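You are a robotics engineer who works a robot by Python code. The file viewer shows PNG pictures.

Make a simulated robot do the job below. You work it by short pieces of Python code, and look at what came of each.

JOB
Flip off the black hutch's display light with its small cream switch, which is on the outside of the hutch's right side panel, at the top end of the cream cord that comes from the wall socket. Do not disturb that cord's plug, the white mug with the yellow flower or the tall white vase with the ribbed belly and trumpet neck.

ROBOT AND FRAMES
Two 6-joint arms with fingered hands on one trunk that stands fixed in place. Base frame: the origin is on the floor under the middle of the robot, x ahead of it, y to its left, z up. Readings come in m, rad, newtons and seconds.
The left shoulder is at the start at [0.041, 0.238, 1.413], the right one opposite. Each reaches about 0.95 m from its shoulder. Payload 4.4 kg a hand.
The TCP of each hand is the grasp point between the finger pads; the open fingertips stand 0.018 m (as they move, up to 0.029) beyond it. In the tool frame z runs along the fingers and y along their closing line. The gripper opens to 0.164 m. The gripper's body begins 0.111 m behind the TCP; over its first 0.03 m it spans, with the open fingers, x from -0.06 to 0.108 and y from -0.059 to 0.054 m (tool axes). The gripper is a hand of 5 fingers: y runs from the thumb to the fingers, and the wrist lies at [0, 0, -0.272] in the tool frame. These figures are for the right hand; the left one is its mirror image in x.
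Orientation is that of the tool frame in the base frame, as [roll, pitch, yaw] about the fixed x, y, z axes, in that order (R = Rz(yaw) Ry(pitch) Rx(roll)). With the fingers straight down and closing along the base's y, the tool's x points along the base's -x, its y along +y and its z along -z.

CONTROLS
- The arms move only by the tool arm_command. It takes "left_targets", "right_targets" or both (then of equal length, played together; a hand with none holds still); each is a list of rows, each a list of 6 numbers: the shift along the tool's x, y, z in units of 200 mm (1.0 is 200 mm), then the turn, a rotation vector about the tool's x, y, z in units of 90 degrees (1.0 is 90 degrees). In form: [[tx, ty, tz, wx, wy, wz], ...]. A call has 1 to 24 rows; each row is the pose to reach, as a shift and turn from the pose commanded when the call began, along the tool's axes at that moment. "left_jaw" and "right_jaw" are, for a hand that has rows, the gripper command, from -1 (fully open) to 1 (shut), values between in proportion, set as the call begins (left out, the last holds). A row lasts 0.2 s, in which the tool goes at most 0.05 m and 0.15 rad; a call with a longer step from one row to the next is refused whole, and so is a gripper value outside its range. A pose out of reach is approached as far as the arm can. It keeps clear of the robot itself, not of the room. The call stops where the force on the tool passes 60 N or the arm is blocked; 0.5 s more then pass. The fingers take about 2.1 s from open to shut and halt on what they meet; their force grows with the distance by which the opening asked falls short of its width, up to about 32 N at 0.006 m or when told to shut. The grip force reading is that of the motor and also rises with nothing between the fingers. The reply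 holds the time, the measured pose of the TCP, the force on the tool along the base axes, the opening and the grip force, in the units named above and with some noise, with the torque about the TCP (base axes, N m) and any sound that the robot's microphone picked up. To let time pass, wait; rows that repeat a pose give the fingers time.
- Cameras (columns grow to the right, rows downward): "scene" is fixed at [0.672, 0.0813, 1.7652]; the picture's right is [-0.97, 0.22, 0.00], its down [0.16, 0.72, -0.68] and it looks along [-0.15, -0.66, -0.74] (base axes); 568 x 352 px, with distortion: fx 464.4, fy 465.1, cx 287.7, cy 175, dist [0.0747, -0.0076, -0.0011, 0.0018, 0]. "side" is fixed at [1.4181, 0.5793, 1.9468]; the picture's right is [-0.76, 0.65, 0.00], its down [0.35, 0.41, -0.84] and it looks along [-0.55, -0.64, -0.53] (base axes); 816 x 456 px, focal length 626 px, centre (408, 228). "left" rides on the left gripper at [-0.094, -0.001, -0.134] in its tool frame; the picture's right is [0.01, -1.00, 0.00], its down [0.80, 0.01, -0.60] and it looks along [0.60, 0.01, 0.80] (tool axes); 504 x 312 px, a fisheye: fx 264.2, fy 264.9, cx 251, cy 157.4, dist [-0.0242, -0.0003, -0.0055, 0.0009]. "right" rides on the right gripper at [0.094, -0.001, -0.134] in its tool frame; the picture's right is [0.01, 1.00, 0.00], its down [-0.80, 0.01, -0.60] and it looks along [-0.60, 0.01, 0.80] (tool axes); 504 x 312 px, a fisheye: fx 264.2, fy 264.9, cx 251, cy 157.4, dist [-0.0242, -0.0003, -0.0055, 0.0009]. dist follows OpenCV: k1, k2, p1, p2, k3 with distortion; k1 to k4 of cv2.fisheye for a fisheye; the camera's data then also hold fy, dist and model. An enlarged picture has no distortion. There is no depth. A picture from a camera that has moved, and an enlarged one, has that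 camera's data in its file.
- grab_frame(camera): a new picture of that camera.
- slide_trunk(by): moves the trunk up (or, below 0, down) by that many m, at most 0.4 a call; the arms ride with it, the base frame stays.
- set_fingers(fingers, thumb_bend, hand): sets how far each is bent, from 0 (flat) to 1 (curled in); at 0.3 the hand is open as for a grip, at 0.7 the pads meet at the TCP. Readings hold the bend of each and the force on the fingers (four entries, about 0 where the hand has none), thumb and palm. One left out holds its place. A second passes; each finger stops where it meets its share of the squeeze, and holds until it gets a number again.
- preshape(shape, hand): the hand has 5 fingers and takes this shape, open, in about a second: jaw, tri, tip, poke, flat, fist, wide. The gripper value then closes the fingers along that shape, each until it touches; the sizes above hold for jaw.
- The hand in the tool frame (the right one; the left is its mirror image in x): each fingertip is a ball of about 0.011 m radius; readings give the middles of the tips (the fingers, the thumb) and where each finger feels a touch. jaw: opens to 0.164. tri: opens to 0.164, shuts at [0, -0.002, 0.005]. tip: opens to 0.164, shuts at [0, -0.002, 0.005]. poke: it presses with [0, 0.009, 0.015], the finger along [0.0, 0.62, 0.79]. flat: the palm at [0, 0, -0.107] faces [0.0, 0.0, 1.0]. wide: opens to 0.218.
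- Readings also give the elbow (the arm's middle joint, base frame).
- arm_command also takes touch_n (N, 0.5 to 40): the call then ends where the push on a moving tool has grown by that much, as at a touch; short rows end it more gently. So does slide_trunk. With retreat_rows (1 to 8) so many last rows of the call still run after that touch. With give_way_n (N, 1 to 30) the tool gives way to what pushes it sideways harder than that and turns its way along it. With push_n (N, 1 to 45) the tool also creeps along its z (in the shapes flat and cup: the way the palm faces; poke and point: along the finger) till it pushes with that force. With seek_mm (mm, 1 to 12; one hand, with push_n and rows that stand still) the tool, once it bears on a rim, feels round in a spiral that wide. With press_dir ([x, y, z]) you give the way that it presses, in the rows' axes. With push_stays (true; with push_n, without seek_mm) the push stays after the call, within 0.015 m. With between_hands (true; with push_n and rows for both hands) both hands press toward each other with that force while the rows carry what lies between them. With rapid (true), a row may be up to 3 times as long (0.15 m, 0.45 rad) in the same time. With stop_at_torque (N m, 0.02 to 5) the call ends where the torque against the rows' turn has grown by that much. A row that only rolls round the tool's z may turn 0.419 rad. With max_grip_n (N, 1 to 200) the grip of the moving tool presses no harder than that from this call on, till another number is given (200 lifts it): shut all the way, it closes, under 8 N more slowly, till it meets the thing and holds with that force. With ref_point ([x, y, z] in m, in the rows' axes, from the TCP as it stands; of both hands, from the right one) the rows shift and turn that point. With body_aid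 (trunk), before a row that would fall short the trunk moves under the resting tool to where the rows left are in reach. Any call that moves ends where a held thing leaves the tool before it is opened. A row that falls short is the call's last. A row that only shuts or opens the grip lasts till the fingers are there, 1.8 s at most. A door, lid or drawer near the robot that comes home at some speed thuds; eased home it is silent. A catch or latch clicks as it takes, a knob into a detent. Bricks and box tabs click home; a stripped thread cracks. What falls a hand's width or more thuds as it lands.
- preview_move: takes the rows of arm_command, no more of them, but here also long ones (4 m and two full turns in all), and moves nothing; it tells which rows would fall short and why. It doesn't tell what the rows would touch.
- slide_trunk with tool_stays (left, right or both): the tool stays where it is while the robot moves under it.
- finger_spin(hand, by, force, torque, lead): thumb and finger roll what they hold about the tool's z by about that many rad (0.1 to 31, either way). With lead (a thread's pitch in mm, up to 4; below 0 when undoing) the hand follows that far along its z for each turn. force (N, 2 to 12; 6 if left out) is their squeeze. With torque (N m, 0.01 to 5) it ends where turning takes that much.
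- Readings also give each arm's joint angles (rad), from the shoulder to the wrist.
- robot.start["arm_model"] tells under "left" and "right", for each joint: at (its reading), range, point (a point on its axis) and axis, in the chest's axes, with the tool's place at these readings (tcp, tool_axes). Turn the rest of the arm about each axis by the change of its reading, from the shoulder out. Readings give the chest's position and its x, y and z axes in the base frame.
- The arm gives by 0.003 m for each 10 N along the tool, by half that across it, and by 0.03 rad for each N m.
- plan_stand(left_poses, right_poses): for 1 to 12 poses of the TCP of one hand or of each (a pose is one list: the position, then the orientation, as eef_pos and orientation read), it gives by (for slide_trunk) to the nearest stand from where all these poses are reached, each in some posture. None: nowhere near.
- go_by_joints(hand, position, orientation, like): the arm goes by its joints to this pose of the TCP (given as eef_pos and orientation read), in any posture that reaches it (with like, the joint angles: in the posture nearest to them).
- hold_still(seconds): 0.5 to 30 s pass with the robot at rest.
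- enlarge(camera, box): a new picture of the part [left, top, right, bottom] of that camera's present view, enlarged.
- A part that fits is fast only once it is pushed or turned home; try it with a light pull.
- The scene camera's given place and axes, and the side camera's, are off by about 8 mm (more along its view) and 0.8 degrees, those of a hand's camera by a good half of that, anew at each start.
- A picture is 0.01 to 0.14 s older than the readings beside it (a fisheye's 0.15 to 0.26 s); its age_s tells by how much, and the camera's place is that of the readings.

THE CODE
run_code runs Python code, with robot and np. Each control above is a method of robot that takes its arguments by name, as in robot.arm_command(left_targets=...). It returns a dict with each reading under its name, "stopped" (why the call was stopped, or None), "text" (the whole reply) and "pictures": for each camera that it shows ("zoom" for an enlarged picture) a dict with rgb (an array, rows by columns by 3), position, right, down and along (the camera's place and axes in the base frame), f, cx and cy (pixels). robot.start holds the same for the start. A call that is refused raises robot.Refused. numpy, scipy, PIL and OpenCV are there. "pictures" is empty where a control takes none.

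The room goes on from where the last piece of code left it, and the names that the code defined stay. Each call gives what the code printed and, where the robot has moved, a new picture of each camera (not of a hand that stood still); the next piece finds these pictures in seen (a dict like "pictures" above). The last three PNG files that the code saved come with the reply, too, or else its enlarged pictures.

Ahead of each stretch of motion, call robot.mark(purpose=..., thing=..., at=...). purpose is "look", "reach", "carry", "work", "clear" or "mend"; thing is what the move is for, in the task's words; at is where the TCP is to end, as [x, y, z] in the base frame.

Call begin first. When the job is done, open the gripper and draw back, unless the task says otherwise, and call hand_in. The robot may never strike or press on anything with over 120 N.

Request:
begin()

```text
The code runs in /workdir/runs/start0.
clock: 0.0
left_eef_pos: [0.6516, -0.0304, 1.1179]
left_orientation: [3.14, -0.002, -3.139]
left_ft_force: [-0.1, 0.0, -0.5]
left_torque: [0.0, -0.02, -0.02]
left_grip_width: 0.164
left_grip_force: 0.0
left_shape: jaw
left_bend: [0.3, 0.3]
left_finger forces: [0.0, 0.1, 0.0, 0.0, 0.0, 0.0]
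left_fingertips: [[-0.0431, 0.0937, 0.0062], [-0.0134, 0.0927, 0.0059], [0.0138, 0.0931, 0.0061], [0.0433, 0.0929, 0.0061], [0.0003, -0.0967, 0.0027]]
left_joint angles: [1.295, -0.127, 0.0, 0.719, 0.171, -1.906, 2.047]
left_elbow: [0.3611, 0.1163, 1.3134]
right_eef_pos: [0.3217, -0.3696, 1.2223]
right_orientation: [-3.14, 0.001, 3.141]
right_ft_force: [0.4, -0.6, -1.4]
right_torque: [-0.01, -0.01, -0.04]
right_grip_width: 0.164
right_grip_force: 0.0
right_shape: jaw
right_bend: [0.3, 0.3]
right_finger forces: [0.0, 0.1, 0.0, 0.0, 0.1, 0.0]
right_fingertips: [[0.0432, 0.0928, 0.0065], [0.0146, 0.0929, 0.0068], [-0.0136, 0.0927, 0.0069], [-0.0428, 0.0933, 0.0069], [0.0005, -0.0957, 0.004]]
right_joint angles: [0.028, 2.213, 0.0, 2.309, -1.056, 1.173, 2.204]
right_elbow: [0.048, -0.5253, 1.6128]
trunk travel left (down, up): [-0.65, 0.092]
chest position: [0.0088, -0.0043, 1.3976]
chest axes: [[1.0, 0.0, -0.0076], [0.0, 1.0, 0.0032], [0.0076, -0.0032, 1.0]]
at 0 s; pictures: scene, right, left, side
```

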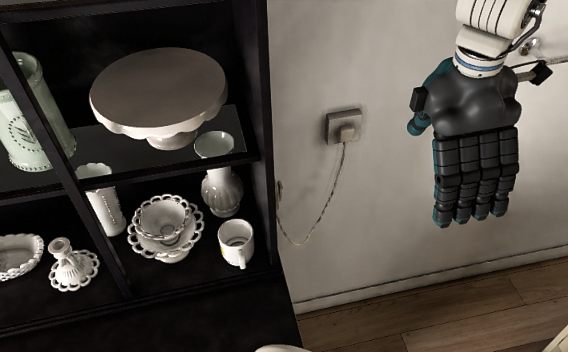

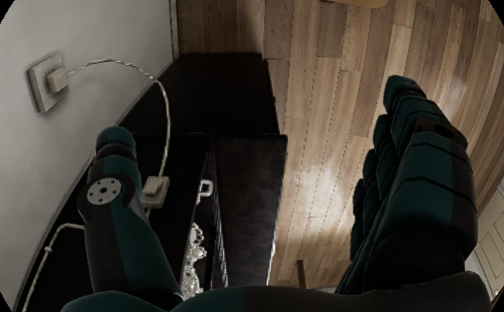

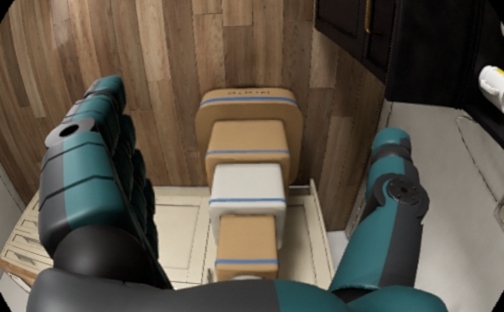

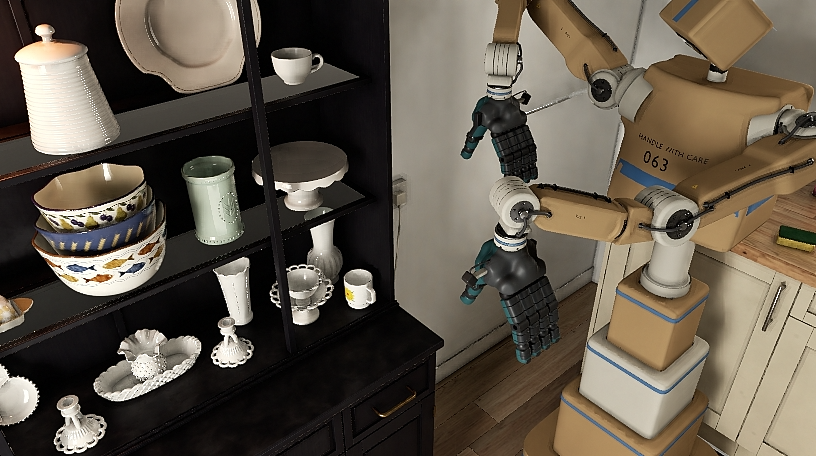

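```python
import numpy as np, cv2
from PIL import Image
print(robot.start.keys())
for k,p in robot.start['pictures'].items():
    print(k,{a:(np.round(b,4).tolist() if a not in('rgb','model') else (b.shape if a=='rgb' else b)) for a,b in p.items()})
print(robot.start['arm_model'])
r1=robot.enlarge(camera='scene',box=[250,150,370,260])
r2=robot.enlarge(camera='right',box=[115,150,195,230])
r3=robot.enlarge(camera='right',box=[0,20,280,312])
for r in (r1,r2,r3):
    print(r['text'])
    p=r['pictures']['zoom']; print({a:(np.round(b,4).tolist() if a not in('rgb','model') else (b.shape if a=='rgb' else b)) for a,b in p.items()})
```

```text
dict_keys(['stopped', 'text', 'clock', 'left_eef_pos', 'left_orientation', 'left_ft_force', 'left_torque', 'left_grip_width', 'left_grip_force', 'left_shape', 'left_bend', 'left_finger forces', 'left_fingertips', 'left_joint angles', 'left_elbow', 'right_eef_pos', 'right_orientation', 'right_ft_force', 'right_torque', 'right_grip_width', 'right_grip_force', 'right_shape', 'right_bend', 'right_finger forces', 'right_fingertips', 'right_joint angles', 'right_elbow', 'trunk travel left (down, up)', 'chest position', 'chest axes', 'pictures', 'arm_model'])
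scene {'position': [0.672, 0.0813, 1.7652], 'right': [-0.975, 0.2223, 0.0], 'down': [0.1637, 0.7179, -0.6766], 'along': [-0.1504, -0.6597, -0.7364], 'f': 464.4, 'cx': 287.7, 'cy': 175.0, 'fy': 465.1, 'dist': [0.0747, -0.0076, -0.0011, 0.0018, 0.0], 'model': 'radial', 'age_s': 0.024, 'rgb': (352, 568, 3)}
right {'position': [0.2279, -0.3713, 1.3579], 'right': [-0.0141, 0.9999, -0.0001], 'down': [0.8001, 0.0114, 0.5997], 'along': [0.5997, 0.0084, -0.8002], 'f': 264.2, 'cx': 251.0, 'cy': 157.4, 'fy': 264.9, 'dist': [-0.0242, -0.0003, -0.0055, 0.0009], 'model': 'fisheye', 'age_s': 0.222, 'rgb': (312, 504, 3)}
left {'position': [0.7454, -0.0307, 1.251], 'right': [-0.0093, -0.9999, -0.0008], 'down': [-0.8003, 0.0069, 0.5995], 'along': [-0.5996, 0.0063, -0.8003], 'f': 264.2, 'cx': 251.0, 'cy': 157.4, 'fy': 264.9, 'dist': [-0.0242, -0.0003, -0.0055, 0.0009], 'model': 'fisheye', 'age_s': 0.194, 'rgb': (312, 504, 3)}
side {'position': [1.4181, 0.5793, 1.9468], 'right': [-0.76, 0.6499, 0.0], 'down': [0.3476, 0.4064, -0.845], 'along': [-0.5492, -0.6422, -0.5348], 'f': 626.4, 'cx': 408.0, 'cy': 228.0, 'age_s': 0.039, 'rgb': (456, 816, 3)}
{'left': {'at': [1.29556, -0.12776, 0.0, 0.71925, 0.17087, -1.9066, 2.04675], 'range': [[-1.15192, 2.96706], [-0.40143, 2.56563], [0.0, 0.0], [0.03491, 2.51327], [-2.86234, 2.86234], [-2.00713, 2.00713], [-3.00197, 3.00197]], 'point': [[0.0118, 0.1749, 0.0006], [0.0322, 0.2424, 0.0153], [0.1253, 0.208, -0.0221], [0.3508, 0.119, -0.081], [0.4497, 0.074, -0.0738], [0.6352, -0.0213, 0.0021], [0.6359, -0.0216, -0.0528]], 'axis': [[0.0017, -0.9563, -0.2924], [0.2663, -0.2814, 0.9219], [0.0, 0.0, 0.0], [-0.3984, -0.9031, -0.1606], [-0.8357, 0.4295, -0.3421], [-0.4568, -0.8896, -0.0009], [-0.0123, 0.0053, 0.9999]], 'slides': [False, False, False, False, False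, False, False], 'tcp': [0.6386, -0.0227, -0.2698], 'tool_axes': [[-0.9999, -0.0016, -0.0123], [-0.0015, 1.0, -0.0053], [0.0123, -0.0053, -0.9999]]}, 'right': {'at': [0.02775, 2.21325, 0.0, 2.30977, -1.05645, 1.17356, 2.20487], 'range': [[-1.15192, 2.96706], [-0.40143, 2.56563], [0.0, 0.0], [0.03491, 2.51327], [-2.86234, 2.86234], [-2.00713, 2.00713], [-3.00197, 3.00197]], 'point': [[0.0118, -0.1659, 0.0017], [0.0124, -0.2379, 0.0019], [0.011, -0.3226, 0.0657], [0.0386, -0.5201, 0.2156], [0.1372, -0.4813, 0.1902], [0.3031, -0.3605, 0.1056], [0.3038, -0.3609, 0.0506]], 'axis': [[-0.0018, -0.9544, 0.2986], [-0.9994, -0.0083, -0.0324], [0.0, 0.0, 0.0], [-0.0308, 0.6016, 0.7982], [0.7475, 0.5441, -0.3812], [-0.5929, 0.8051, -0.0135], [0.0129, -0.0072, -0.9999]], 'slides': [False, False, False, False, False, False, False], 'tcp': [0.3066, -0.3625, -0.1664], 'tool_axes': [[-0.9999, -0.0007, -0.0129], [-0.0006, 1.0, -0.0072], [0.0129, -0.0072, -0.9999]]}}
3.20 times; it has an f, cx and cy of its own
{'position': [0.672, 0.0813, 1.7652], 'right': [-0.975, 0.2223, 0.0], 'down': [0.1637, 0.7179, -0.6766], 'along': [-0.1504, -0.6597, -0.7364], 'f': 1486.9, 'cx': 213.1, 'cy': 79.8, 'age_s': 0.024, 'rgb': (351, 568, 3)}
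5.11 times; it has an f, cx and cy of its own
{'position': [0.2279, -0.3713, 1.3579], 'right': [-0.0141, 0.9999, -0.0001], 'down': [0.8001, 0.0114, 0.5997], 'along': [0.5997, 0.0084, -0.8002], 'f': 1350.2, 'cx': 794.7, 'cy': 60.9, 'age_s': 0.222, 'rgb': (504, 504, 3)}
0.44 times; it has an f, cx and cy of its own
{'position': [0.2279, -0.3713, 1.3579], 'right': [-0.0141, 0.9999, -0.0001], 'down': [0.8001, 0.0114, 0.5997], 'along': [0.5997, 0.0084, -0.8002], 'f': 117.5, 'cx': 251.8, 'cy': 251.8, 'age_s': 0.222, 'rgb': (504, 504, 3)}
at 0 s; pictures: 002_zoom.png, 003_zoom.png, 004_zoom.png
```

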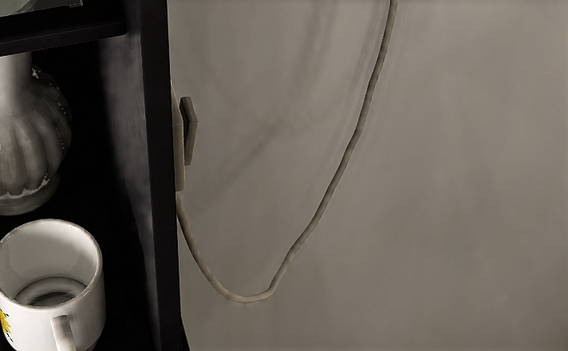

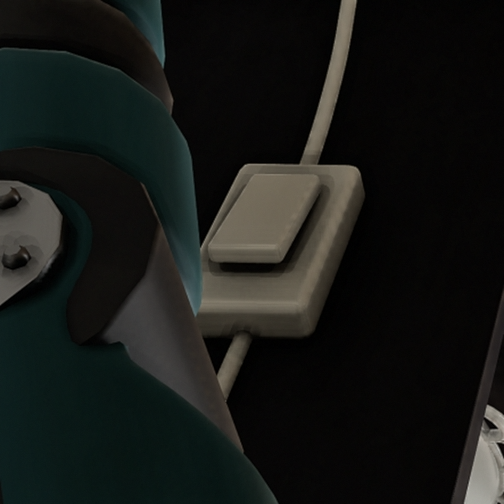

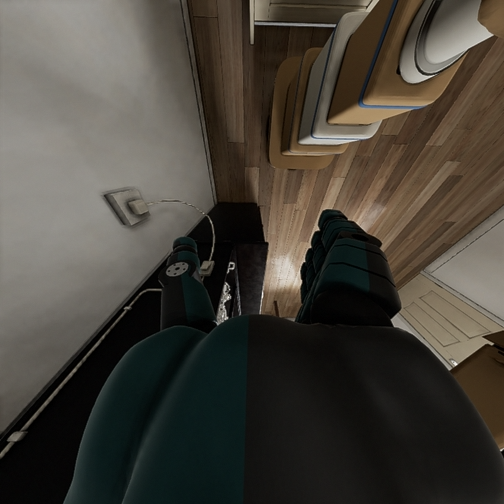

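```python
z1=robot.enlarge(camera='scene',box=[250,170,310,215])['pictures']['zoom']
z2=robot.enlarge(camera='right',box=[135,168,180,213])['pictures']['zoom']
z3=robot.enlarge(camera='side',box=[360,160,450,250])['pictures']['zoom']
for i,z in enumerate((z1,z2,z3)):
    print({a:(np.round(b,4).tolist() if a not in('rgb','model') else (b.shape if a=='rgb' else b)) for a,b in z.items()})
    im=(255*(z['rgb']/255.)**0.6).astype(np.uint8)
    Image.fromarray(im).resize((im.shape[1]*2,im.shape[0]*2),Image.BICUBIC).save(f'z{i}.png')
```

```text
{'position': [0.672, 0.0813, 1.7652], 'right': [-0.975, 0.2223, 0.0], 'down': [0.1637, 0.7179, -0.6766], 'along': [-0.1504, -0.6597, -0.7364], 'f': 3630.0, 'cx': 344.2, 'cy': 38.6, 'age_s': 0.024, 'rgb': (351, 568, 3)}
{'position': [0.2279, -0.3713, 1.3579], 'right': [-0.0141, 0.9999, -0.0001], 'down': [0.8001, 0.0114, 0.5997], 'along': [0.5997, 0.0084, -0.8002], 'f': 1880.1, 'cx': 963.1, 'cy': -2.6, 'age_s': 0.222, 'rgb': (504, 504, 3)}
{'position': [1.4181, 0.5793, 1.9468], 'right': [-0.76, 0.6499, 0.0], 'down': [0.3476, 0.4064, -0.845], 'along': [-0.5492, -0.6422, -0.5348], 'f': 3173.9, 'cx': 423.2, 'cy': 344.5, 'age_s': 0.039, 'rgb': (456, 816, 3)}
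at 0 s; pictures: z0.png, z1.png, z2.png
```

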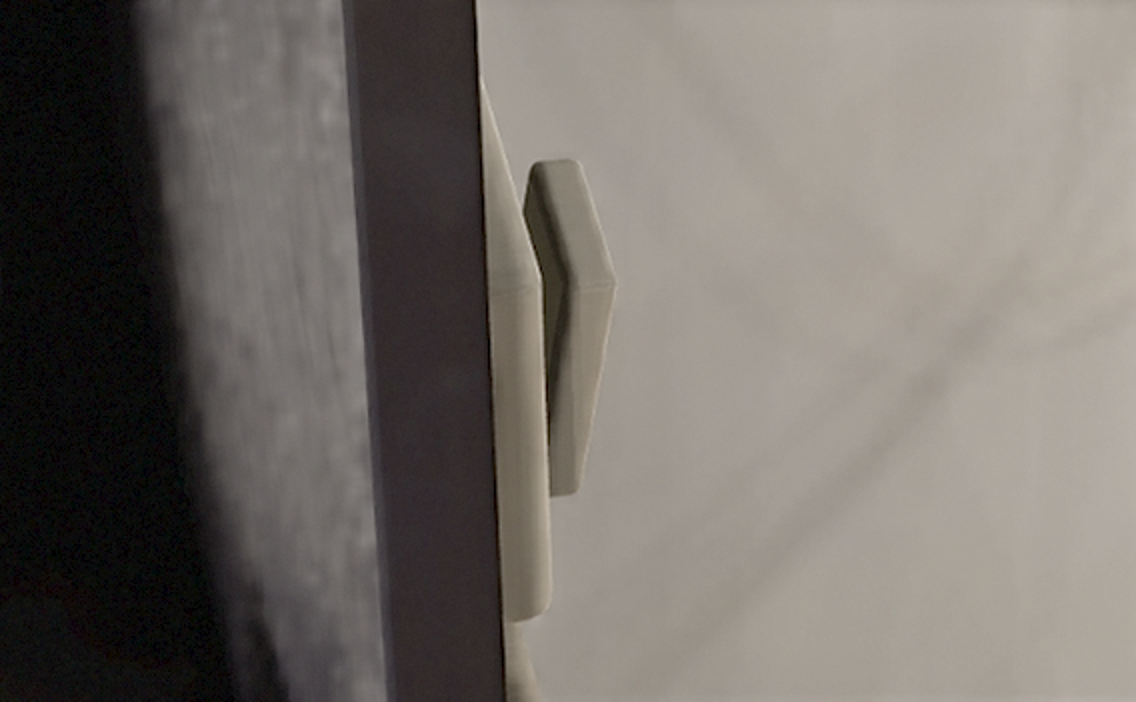

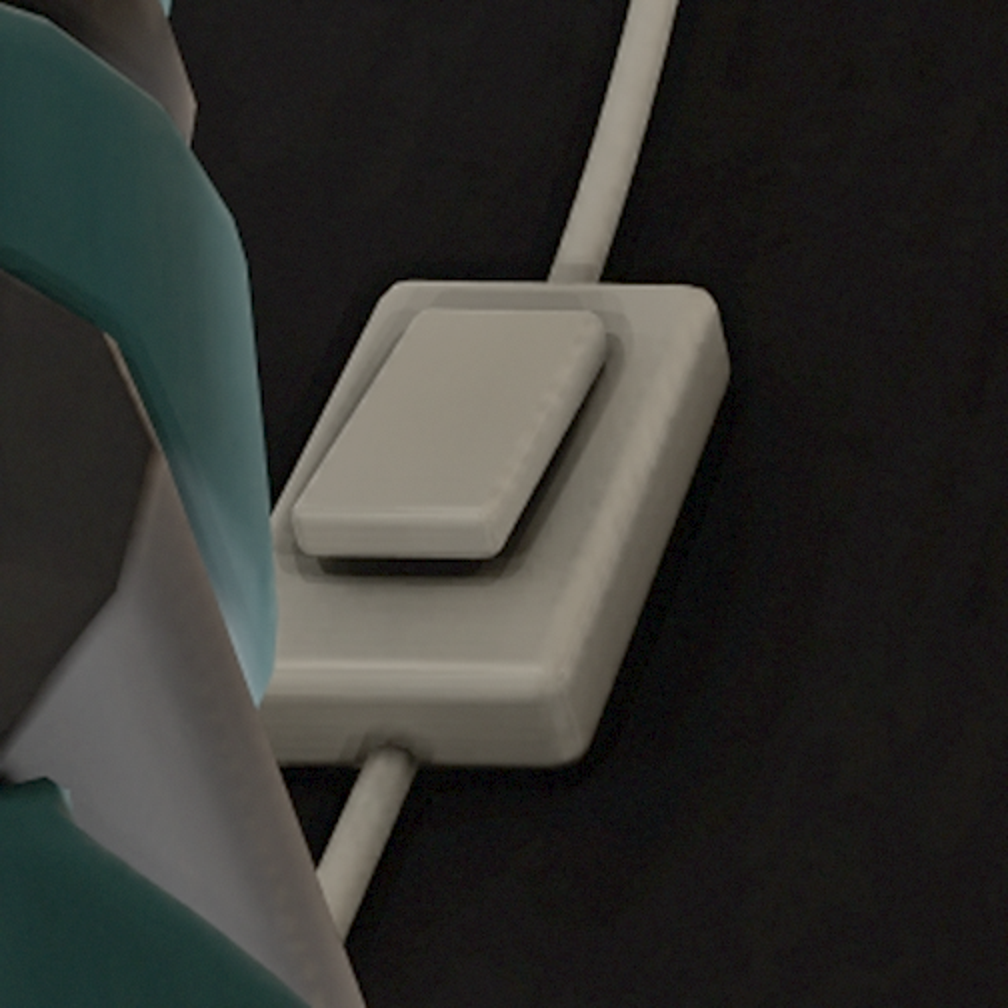

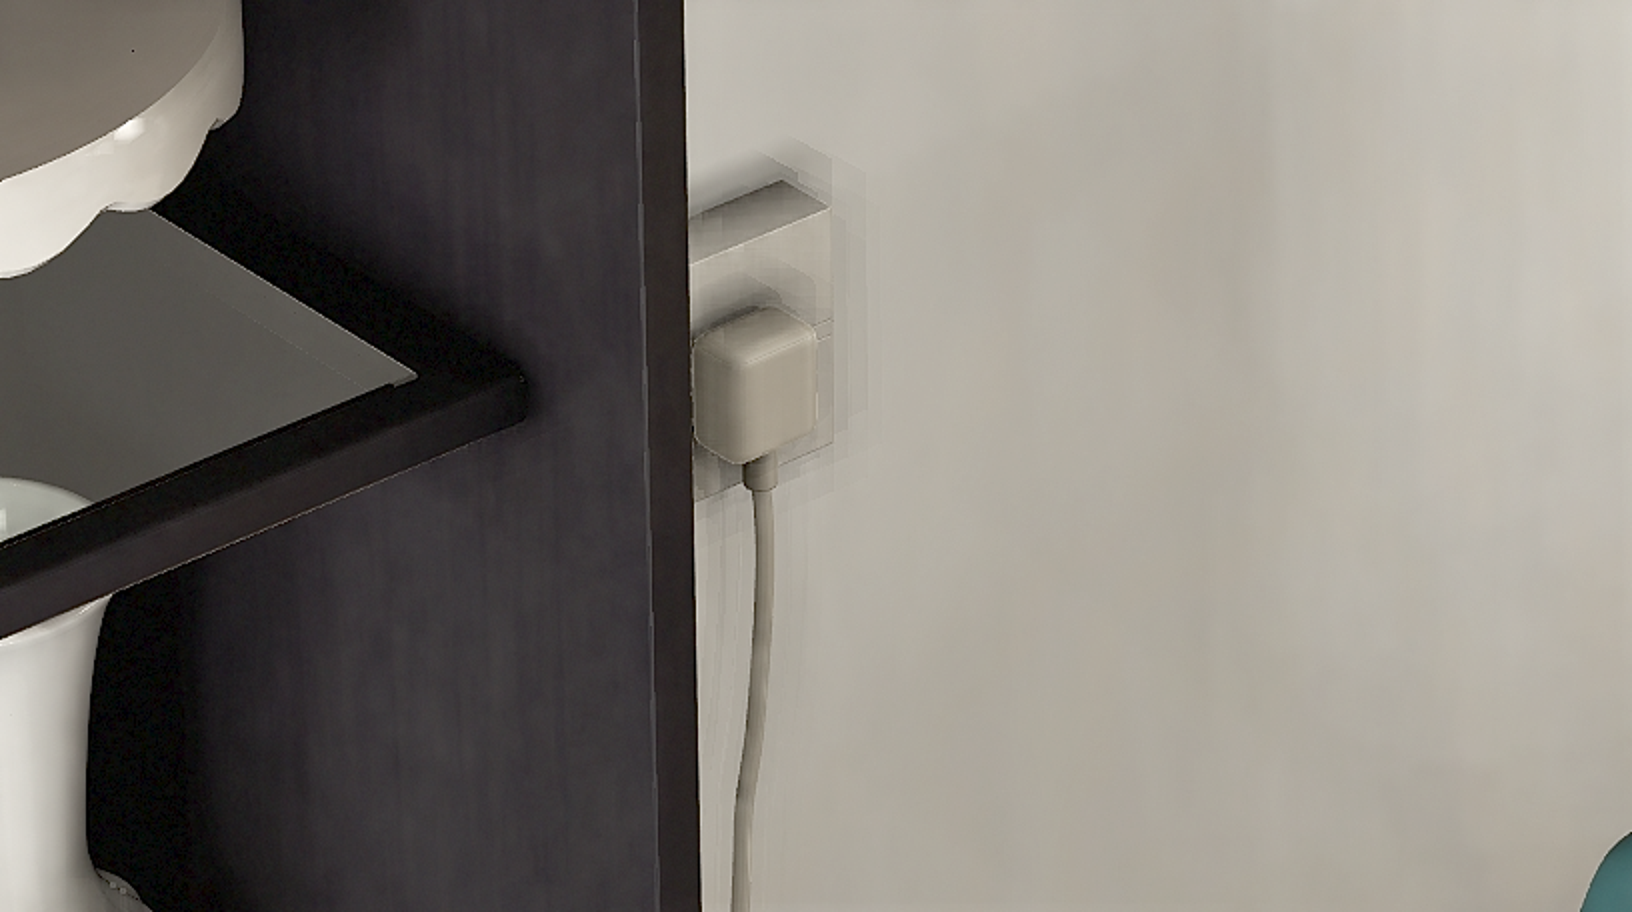

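```python
from scipy.spatial.transform import Rotation as Rot
def ray(p,u,v,s=1):
    u=(u+0.5)/s-0.5; v=(v+0.5)/s-0.5
    if 'dist' in p and p.get('dist') is not None:
        K=np.array([[p['f'],0,p['cx']],[0,p.get('fy',p['f']),p['cy']],[0,0,1.]])
        pt=np.array([[[u,v]]],float)
        if p['model']=='fisheye': x,y=cv2.fisheye.undistortPoints(pt,K,np.array(p['dist']))[0,0]
        else: x,y=cv2.undistortPoints(pt,K,np.array(p['dist']))[0,0]
    else:
        x=(u-p['cx'])/p['f']; y=(v-p['cy'])/p['f']
    d=np.array(p['along'])+x*np.array(p['right'])+y*np.array(p['down'])
    return np.array(p['position']),d/np.linalg.norm(d)
def tri(*rays):
    A=np.zeros((3,3));b=np.zeros(3)
    for o,d in rays:
        M=np.eye(3)-np.outer(d,d);A+=M;b+=M@o
    X=np.linalg.solve(A,b)
    return X,[round(float(np.linalg.norm(np.cross(X-o,d))),4) for o,d in rays]
def proj(p,X,s=1):
    v=np.array(X)-np.array(p['position'])
    c=np.array([v@np.array(p['right']),v@np.array(p['down']),v@np.array(p['along'])])
    if 'dist' in p and p.get('dist') is not None:
        K=np.array([[p['f'],0,p['cx']],[0,p.get('fy',p['f']),p['cy']],[0,0,1.]])
        if p['model']=='fisheye': uv=cv2.fisheye.projectPoints(c.reshape(1,1,3),np.zeros(3),np.zeros(3),K,np.array(p['dist']))[0][0,0]
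        else: uv=cv2.projectPoints(c.reshape(1,1,3),np.zeros(3),np.zeros(3),K,np.array(p['dist']))[0][0,0]
    else: uv=np.array([p['cx']+p['f']*c[0]/c[2],p['cy']+p['f']*c[1]/c[2]])
    return (uv+0.5)*s-0.5
np.set_printoptions(precision=4,suppress=True)
for n,a,b in [('top front',(613,287),(488,513)),('top back',(580,161),(296,511)),('bot front',(580,491),(599,313)),('plate top front',(538,283),(552,672)),('plate bot front',(550,608),(706,290))]:
    print(n,tri(ray(z1,*a,2),ray(z2,*b,2)))
P=robot.start['pictures']
print('plug',tri(ray(P['scene'],348,134),ray(P['right'],59,80),ray(z3,775,400,2)))
print('plug',tri(ray(P['scene'],348,134),ray(P['right'],59,80)))
print('cordlow',tri(ray(P['scene'],299,244),ray(P['right'],158,82)))
print('socket corner',tri(ray(P['scene'],362,112),ray(P['right'],27,70),ray(z3,830,208,2)))
for k in ('scene','side','right'):
    im=(255*(P[k]['rgb']/255.)**0.6).astype(np.uint8)
    Image.fromarray(im).resize((im.shape[1]*2,im.shape[0]*2),Image.BICUBIC).save(f'{k}.png')
```

```text
top front (array([ 0.5424, -0.5343,  1.0414]), [0.0012, 0.0012])
top back (array([ 0.5419, -0.5565,  1.0419]), [0.0011, 0.0011])
bot front (array([ 0.5474, -0.5339,  1.0007]), [0.0011, 0.0011])
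plate top front (array([ 0.5542, -0.5253,  1.0553]), [0.0012, 0.0012])
plate bot front (array([ 0.5539, -0.5246,  0.9887]), [0.0013, 0.0013])
plug (array([ 0.339 , -0.7151,  0.9858]), [0.0024, 0.0017, 0.0011])
plug (array([ 0.3387, -0.7119,  0.9893]), [0.0016, 0.0016])
cordlow (array([ 0.4768, -0.6318,  0.6757]), [0.0004, 0.0004])
socket corner (array([ 0.2958, -0.7446,  1.0272]), [0.0012, 0.0039, 0.0034])
at 0 s; pictures: scene.png, side.png, right.png
```

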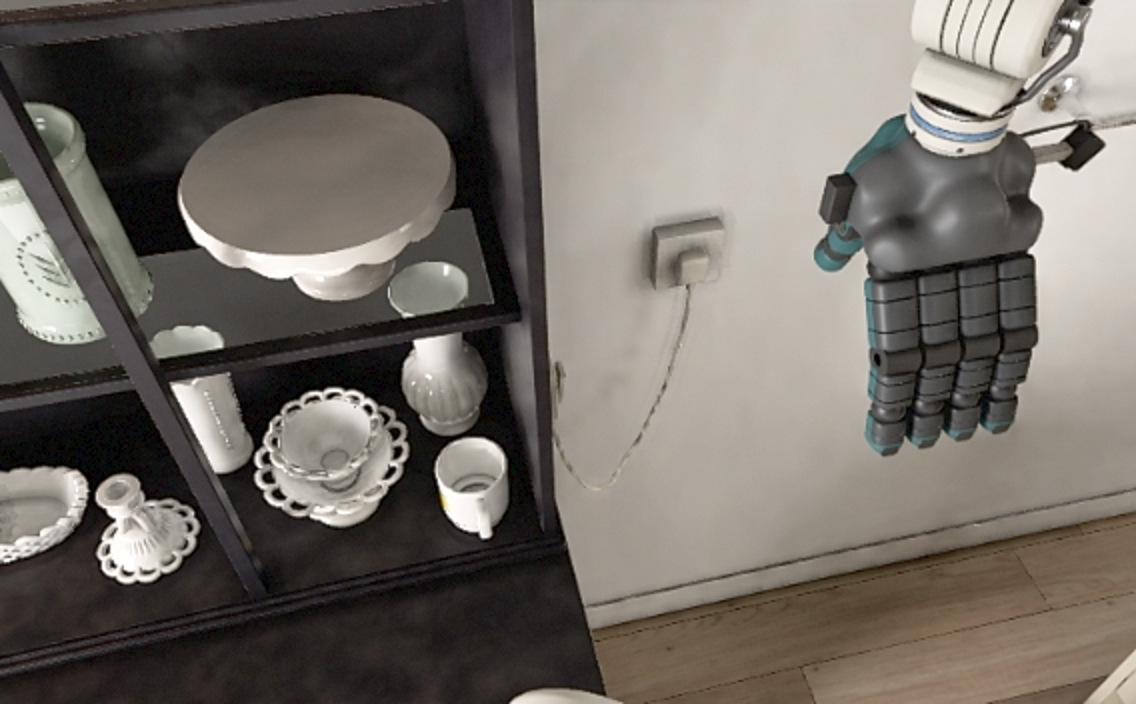

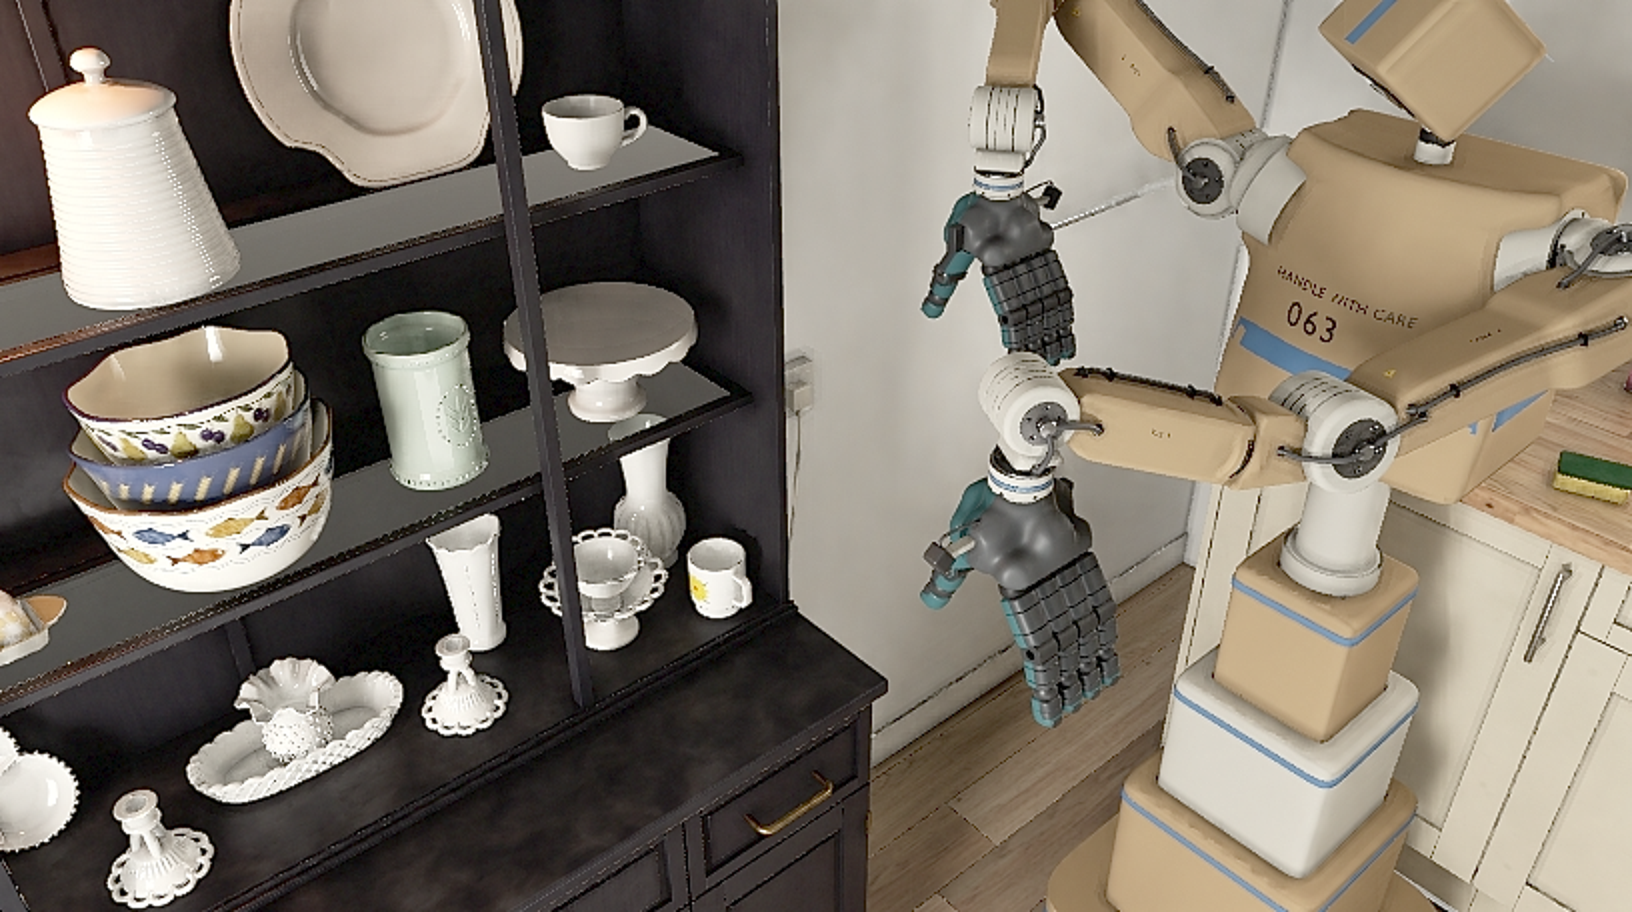

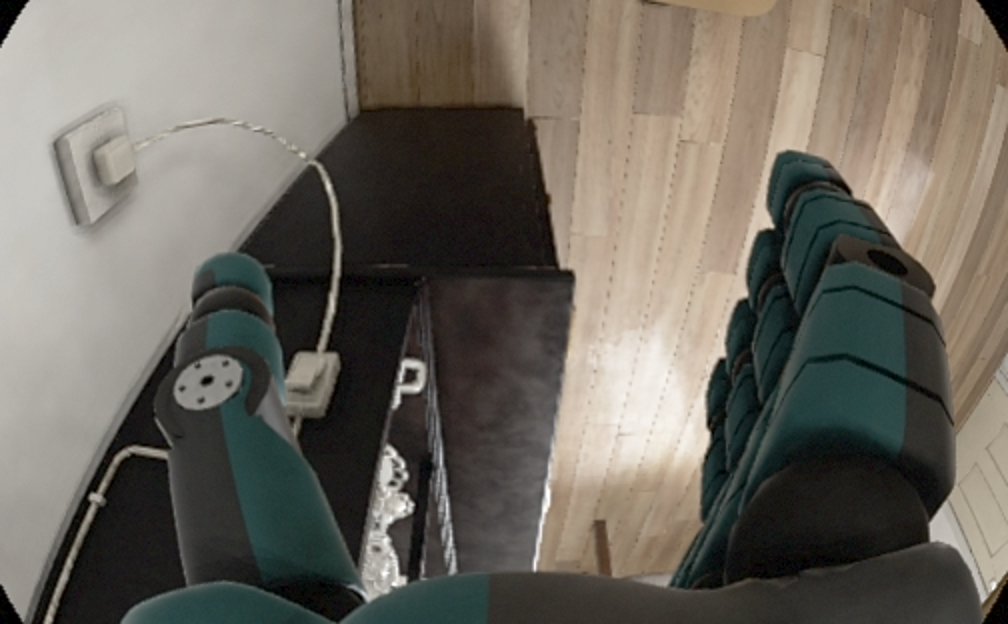

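```python
zL=robot.enlarge(camera='side',box=[0,0,200,150])['pictures']['zoom']
side0=robot.grab_frame(camera='side')['pictures']['side']
robot.mark(purpose='reach',thing="the hutch's small cream light switch",at=[0.48,-0.545,1.035])
r=robot.preshape(shape='poke',hand='right')
print(r['text'])
za=robot.enlarge(camera='scene',box=[370,40,568,260])['pictures']['zoom']
zb=robot.enlarge(camera='side',box=[440,70,570,200])['pictures']['zoom']
```

```text
clock: 1.6
left_eef_pos: [0.6519, -0.0304, 1.1181]
left_orientation: [3.14, -0.002, -3.139]
left_ft_force: [-0.1, 0.2, 0.6]
left_torque: [0.0, -0.01, -0.01]
left_grip_width: 0.164
left_grip_force: 0.1
left_shape: jaw
left_bend: [0.3, 0.3]
left_finger forces: [0.0, 0.1, 0.1, 0.1, 0.0, 0.0]
left_fingertips: [[-0.0431, 0.0937, 0.0062], [-0.0134, 0.0927, 0.0059], [0.0138, 0.0931, 0.0061], [0.0433, 0.0929, 0.0061], [0.0003, -0.0967, 0.0027]]
left_joint angles: [1.3, -0.127, 0.0, 0.71, 0.173, -1.904, 2.047]
left_elbow: [0.3596, 0.1153, 1.313]
right_eef_pos: [0.3216, -0.3696, 1.2223]
right_orientation: [-3.14, -0.001, -3.14]
right_ft_force: [0.3, 0.6, -0.1]
right_torque: [-0.02, 0.03, 0.01]
right_grip_width: 0.0001
right_grip_force: 0.1
right_shape: poke
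right_bend: [0.62, 0.71]
right_finger forces: [0.0, 0.1, 0.0, 0.0, 0.0, 0.0]
right_fingertips: [[0.0432, 0.0324, -0.0096], [0.0146, 0.0334, -0.0088], [-0.0138, 0.0329, -0.0087], [-0.0426, 0.0336, -0.0088], [0.0007, 0.0225, -0.0121]]
right_joint angles: [0.026, 2.213, 0.0, 2.309, -1.054, 1.173, 2.203]
right_elbow: [0.048, -0.5253, 1.6128]
trunk travel left (down, up): [-0.65, 0.092]
chest position: [0.0088, -0.0043, 1.3976]
chest axes: [[1.0, 0.0, -0.0076], [0.0, 1.0, 0.0032], [0.0076, -0.0032, 1.0]]
at 2 s; pictures: scene, right, side, 008_zoom.png, 011_zoom.png, 012_zoom.png
```

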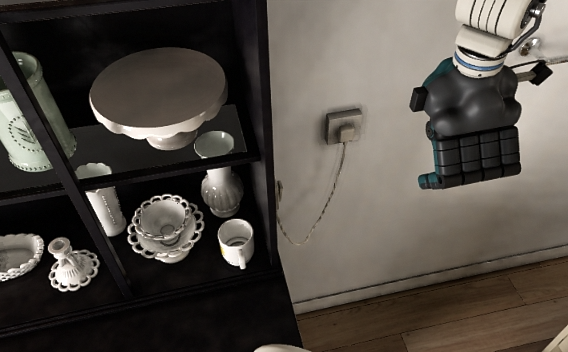

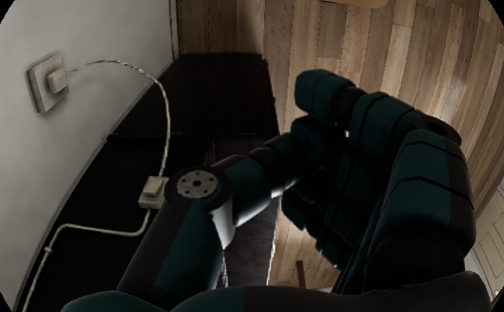

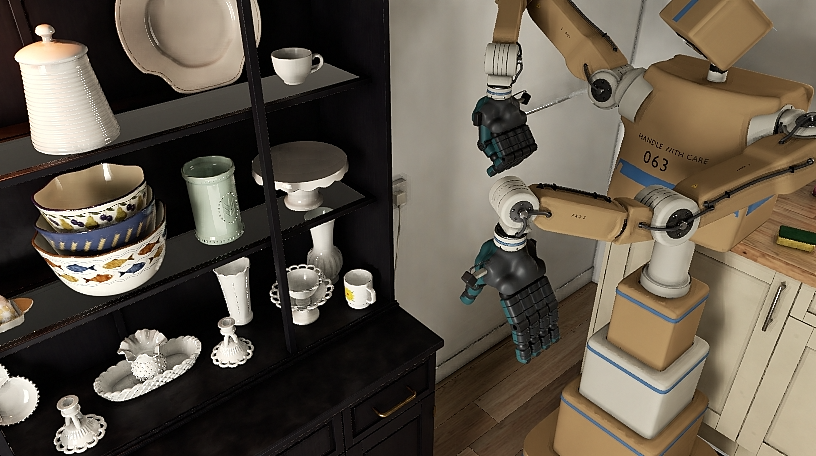

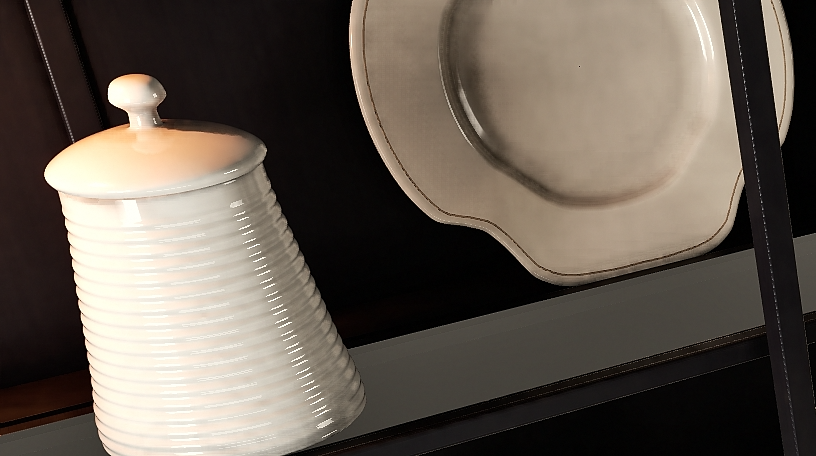

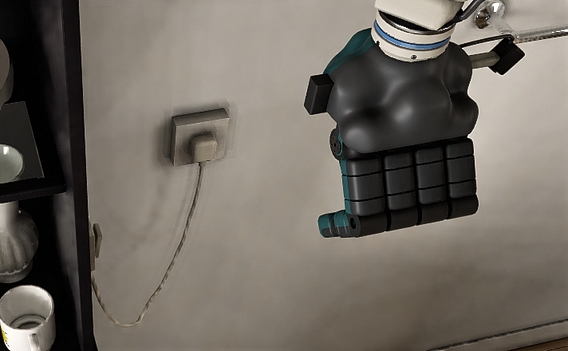

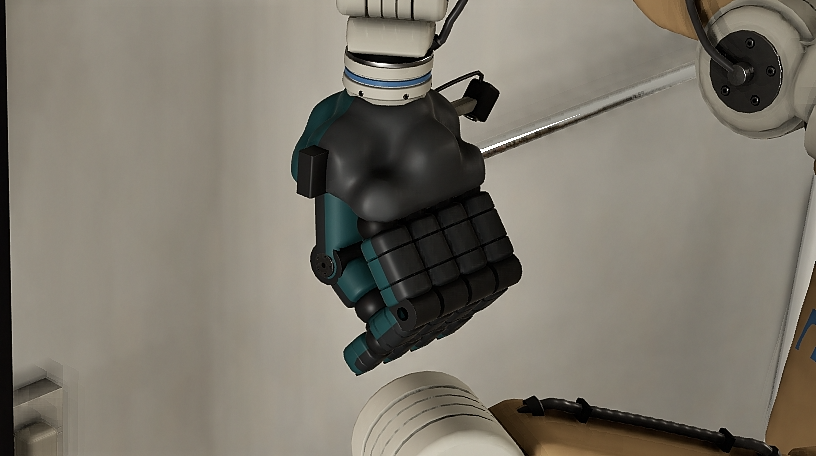

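```python
g=robot.grab_frame(camera='right'); print(g['text']); print(g.keys())
h=robot.hold_still(seconds=0.5)
print({k:v for k,v in h.items() if k.startswith('right')})
za=robot.enlarge(camera='scene',box=[400,110,540,215])['pictures']['zoom']
zb=robot.enlarge(camera='side',box=[465,115,550,190])['pictures']['zoom']
zc=robot.grab_frame(camera='right')['pictures']['right']
def pose(r,hand='right'):
    return np.array(r[hand+'_eef_pos']),Rot.from_euler('xyz',r[hand+'_orientation']).as_matrix()
p0,R0=pose(h)
def show(z,name,pts,s=2,g=0.55):
    im=(255*(z['rgb']/255.)**g).astype(np.uint8)
    im=np.ascontiguousarray(np.array(Image.fromarray(im).resize((im.shape[1]*s,im.shape[0]*s),Image.BICUBIC)))
    for i,X in enumerate(pts):
        u,v=proj(z,X,s)
        cv2.circle(im,(int(u),int(v)),4,(255,0,0),1); cv2.putText(im,str(i),(int(u)+5,int(v)-5),0,0.5,(255,255,0),1)
    Image.fromarray(im).save(name)
pts=[p0+R0@np.array(t) for t in list(h['right_fingertips'])+[[0,0.009,0.015]]]
show(za,'a.png',pts);show(zb,'b.png',pts);show(zc,'c.png',pts)
```

```text
taken
dict_keys(['stopped', 'text', 'taken', 'pictures'])
{'right_eef_pos': [0.3216, -0.3699, 1.2221], 'right_orientation': [-3.14, -0.001, 3.141], 'right_ft_force': [0.6, 0.6, -0.3], 'right_mean force': [-0.12, -0.1, -0.12], 'right_torque': [0.01, -0.01, 0.01], 'right_grip_width': 0.0001, 'right_grip_force': 0.0, 'right_shape': 'poke', 'right_bend': [0.63, 0.81], 'right_finger forces': [0.1, 0.0, 0.0, 0.0, 0.1, 0.0], 'right_fingertips': [[0.0426, 0.0316, -0.0138], [0.0135, 0.0327, -0.0136], [-0.0146, 0.0315, -0.0137], [-0.0424, 0.0318, -0.0144], [0.0002, 0.0215, -0.0145]], 'right_joint angles': [0.026, 2.215, 0.0, 2.309, -1.056, 1.173, 2.203], 'right_elbow': [0.048, -0.5253, 1.6128]}
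at 2 s; pictures: scene, side, a.png, b.png, c.png
```

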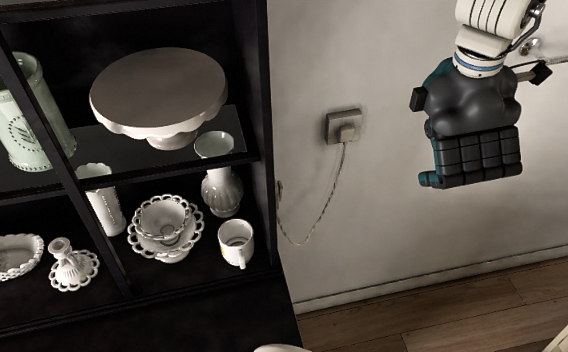

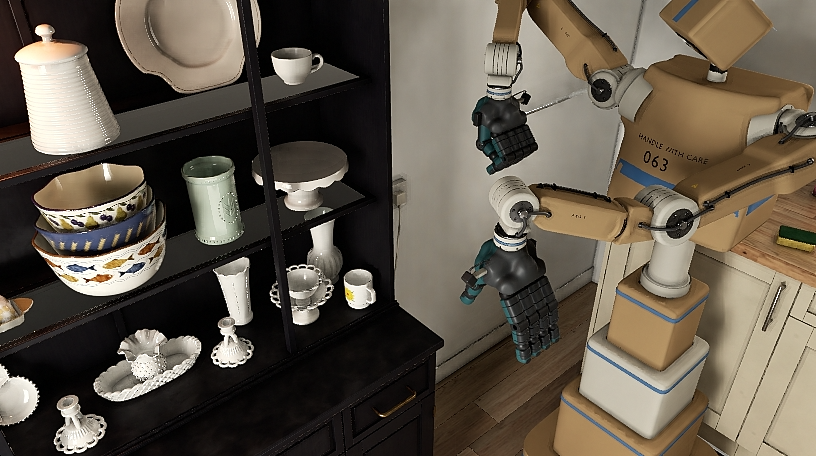

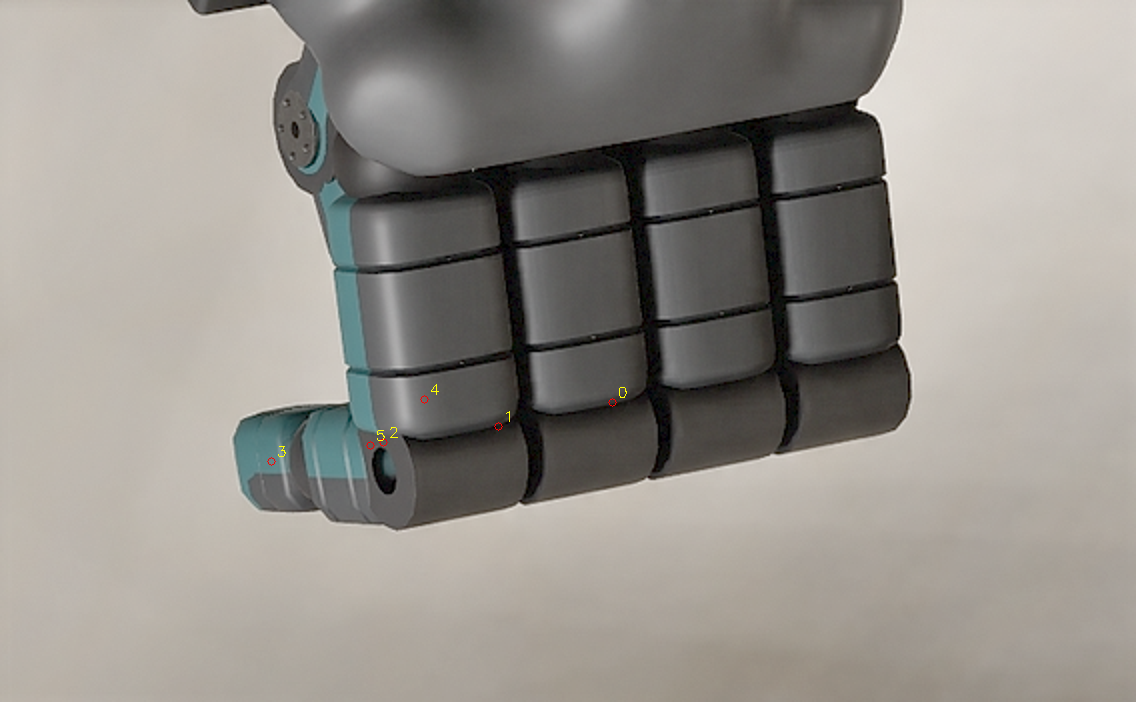

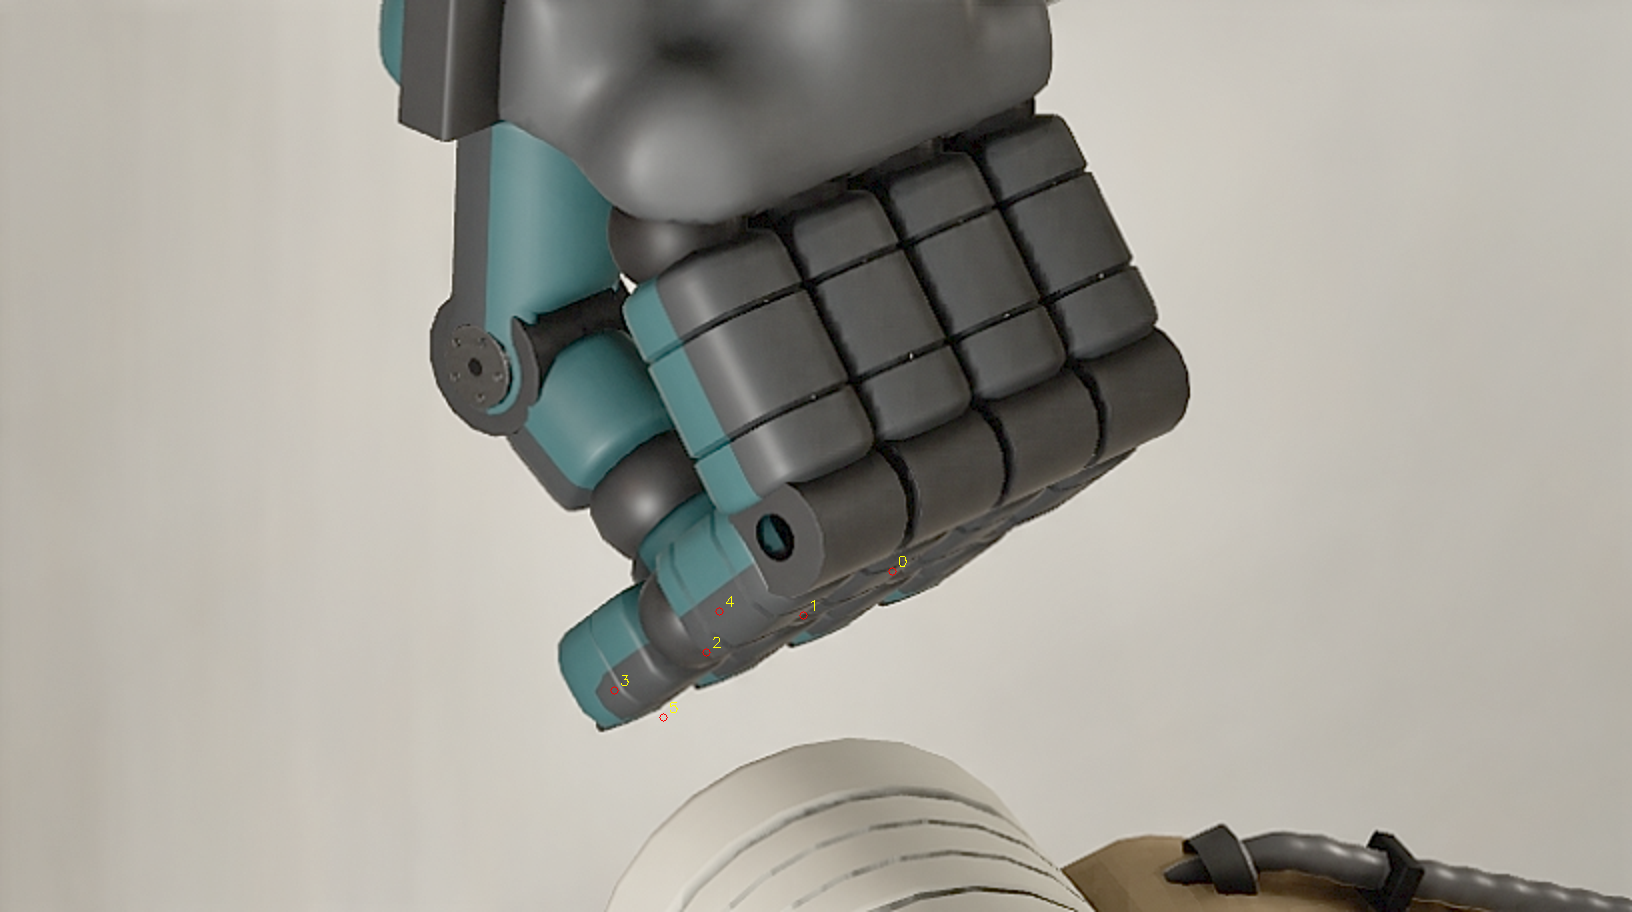

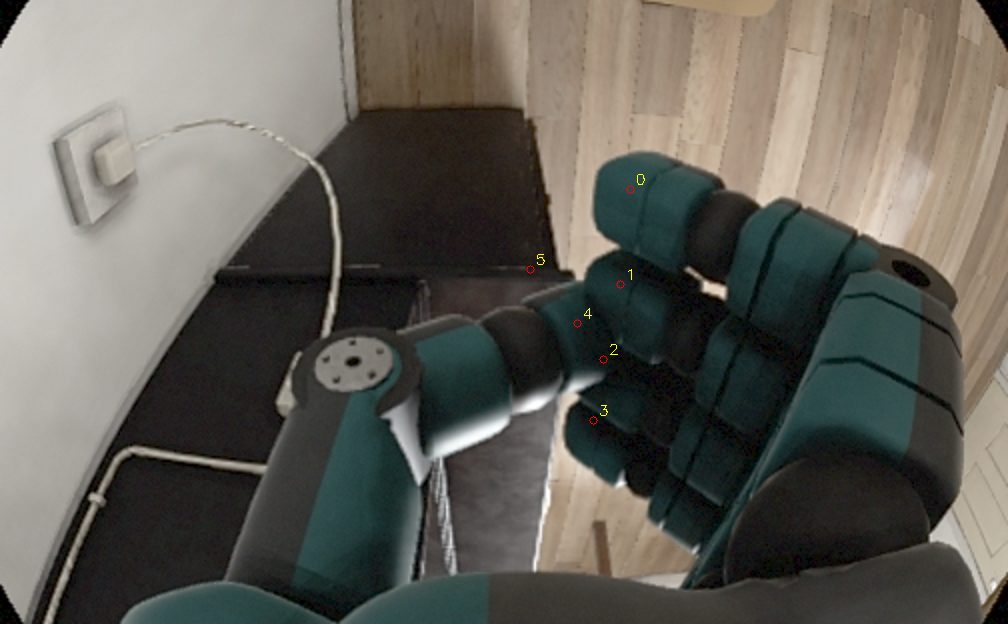

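```python
r=robot.set_fingers(fingers=1.0,thumb_bend=0.5,hand='right')
print({k:v for k,v in r.items() if k.startswith('right') or k in('stopped','clock')})
import time; time.sleep(1.0)
za=robot.enlarge(camera='scene',box=[390,90,550,215])['pictures']['zoom']
zb=robot.enlarge(camera='side',box=[460,105,555,195])['pictures']['zoom']
zc=robot.grab_frame(camera='right')['pictures']['right']
p0,R0=pose(r)
pts=[p0+R0@np.array(t) for t in list(r['right_fingertips'])]
show(za,'a.png',pts);show(zb,'b.png',pts);show(zc,'c.png',pts)
```

```text
{'stopped': None, 'clock': 3.6, 'right_eef_pos': [0.3216, -0.3699, 1.2221], 'right_orientation': [-3.14, -0.001, -3.14], 'right_ft_force': [-0.2, -0.1, 0.2], 'right_mean force': [0.11, -0.23, 0.26], 'right_torque': [0.0, 0.01, 0.0], 'right_grip_width': 0.0535, 'right_grip_force': 0.1, 'right_shape': 'fingers', 'right_bend': [0.86, 0.58], 'right_finger forces': [0.0, 0.0, 0.0, 0.0, 0.0, 0.0], 'right_fingertips': [[0.0428, -0.0094, -0.0371], [0.0143, -0.0091, -0.0371], [-0.0145, -0.009, -0.0371], [-0.0423, -0.0093, -0.0368], [0.0, -0.0407, 0.0051]], 'right_joint angles': [0.026, 2.215, 0.0, 2.309, -1.056, 1.173, 2.203], 'right_elbow': [0.048, -0.5253, 1.6128]}
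at 4 s; pictures: scene, right, side, a.png, b.png, c.png
```

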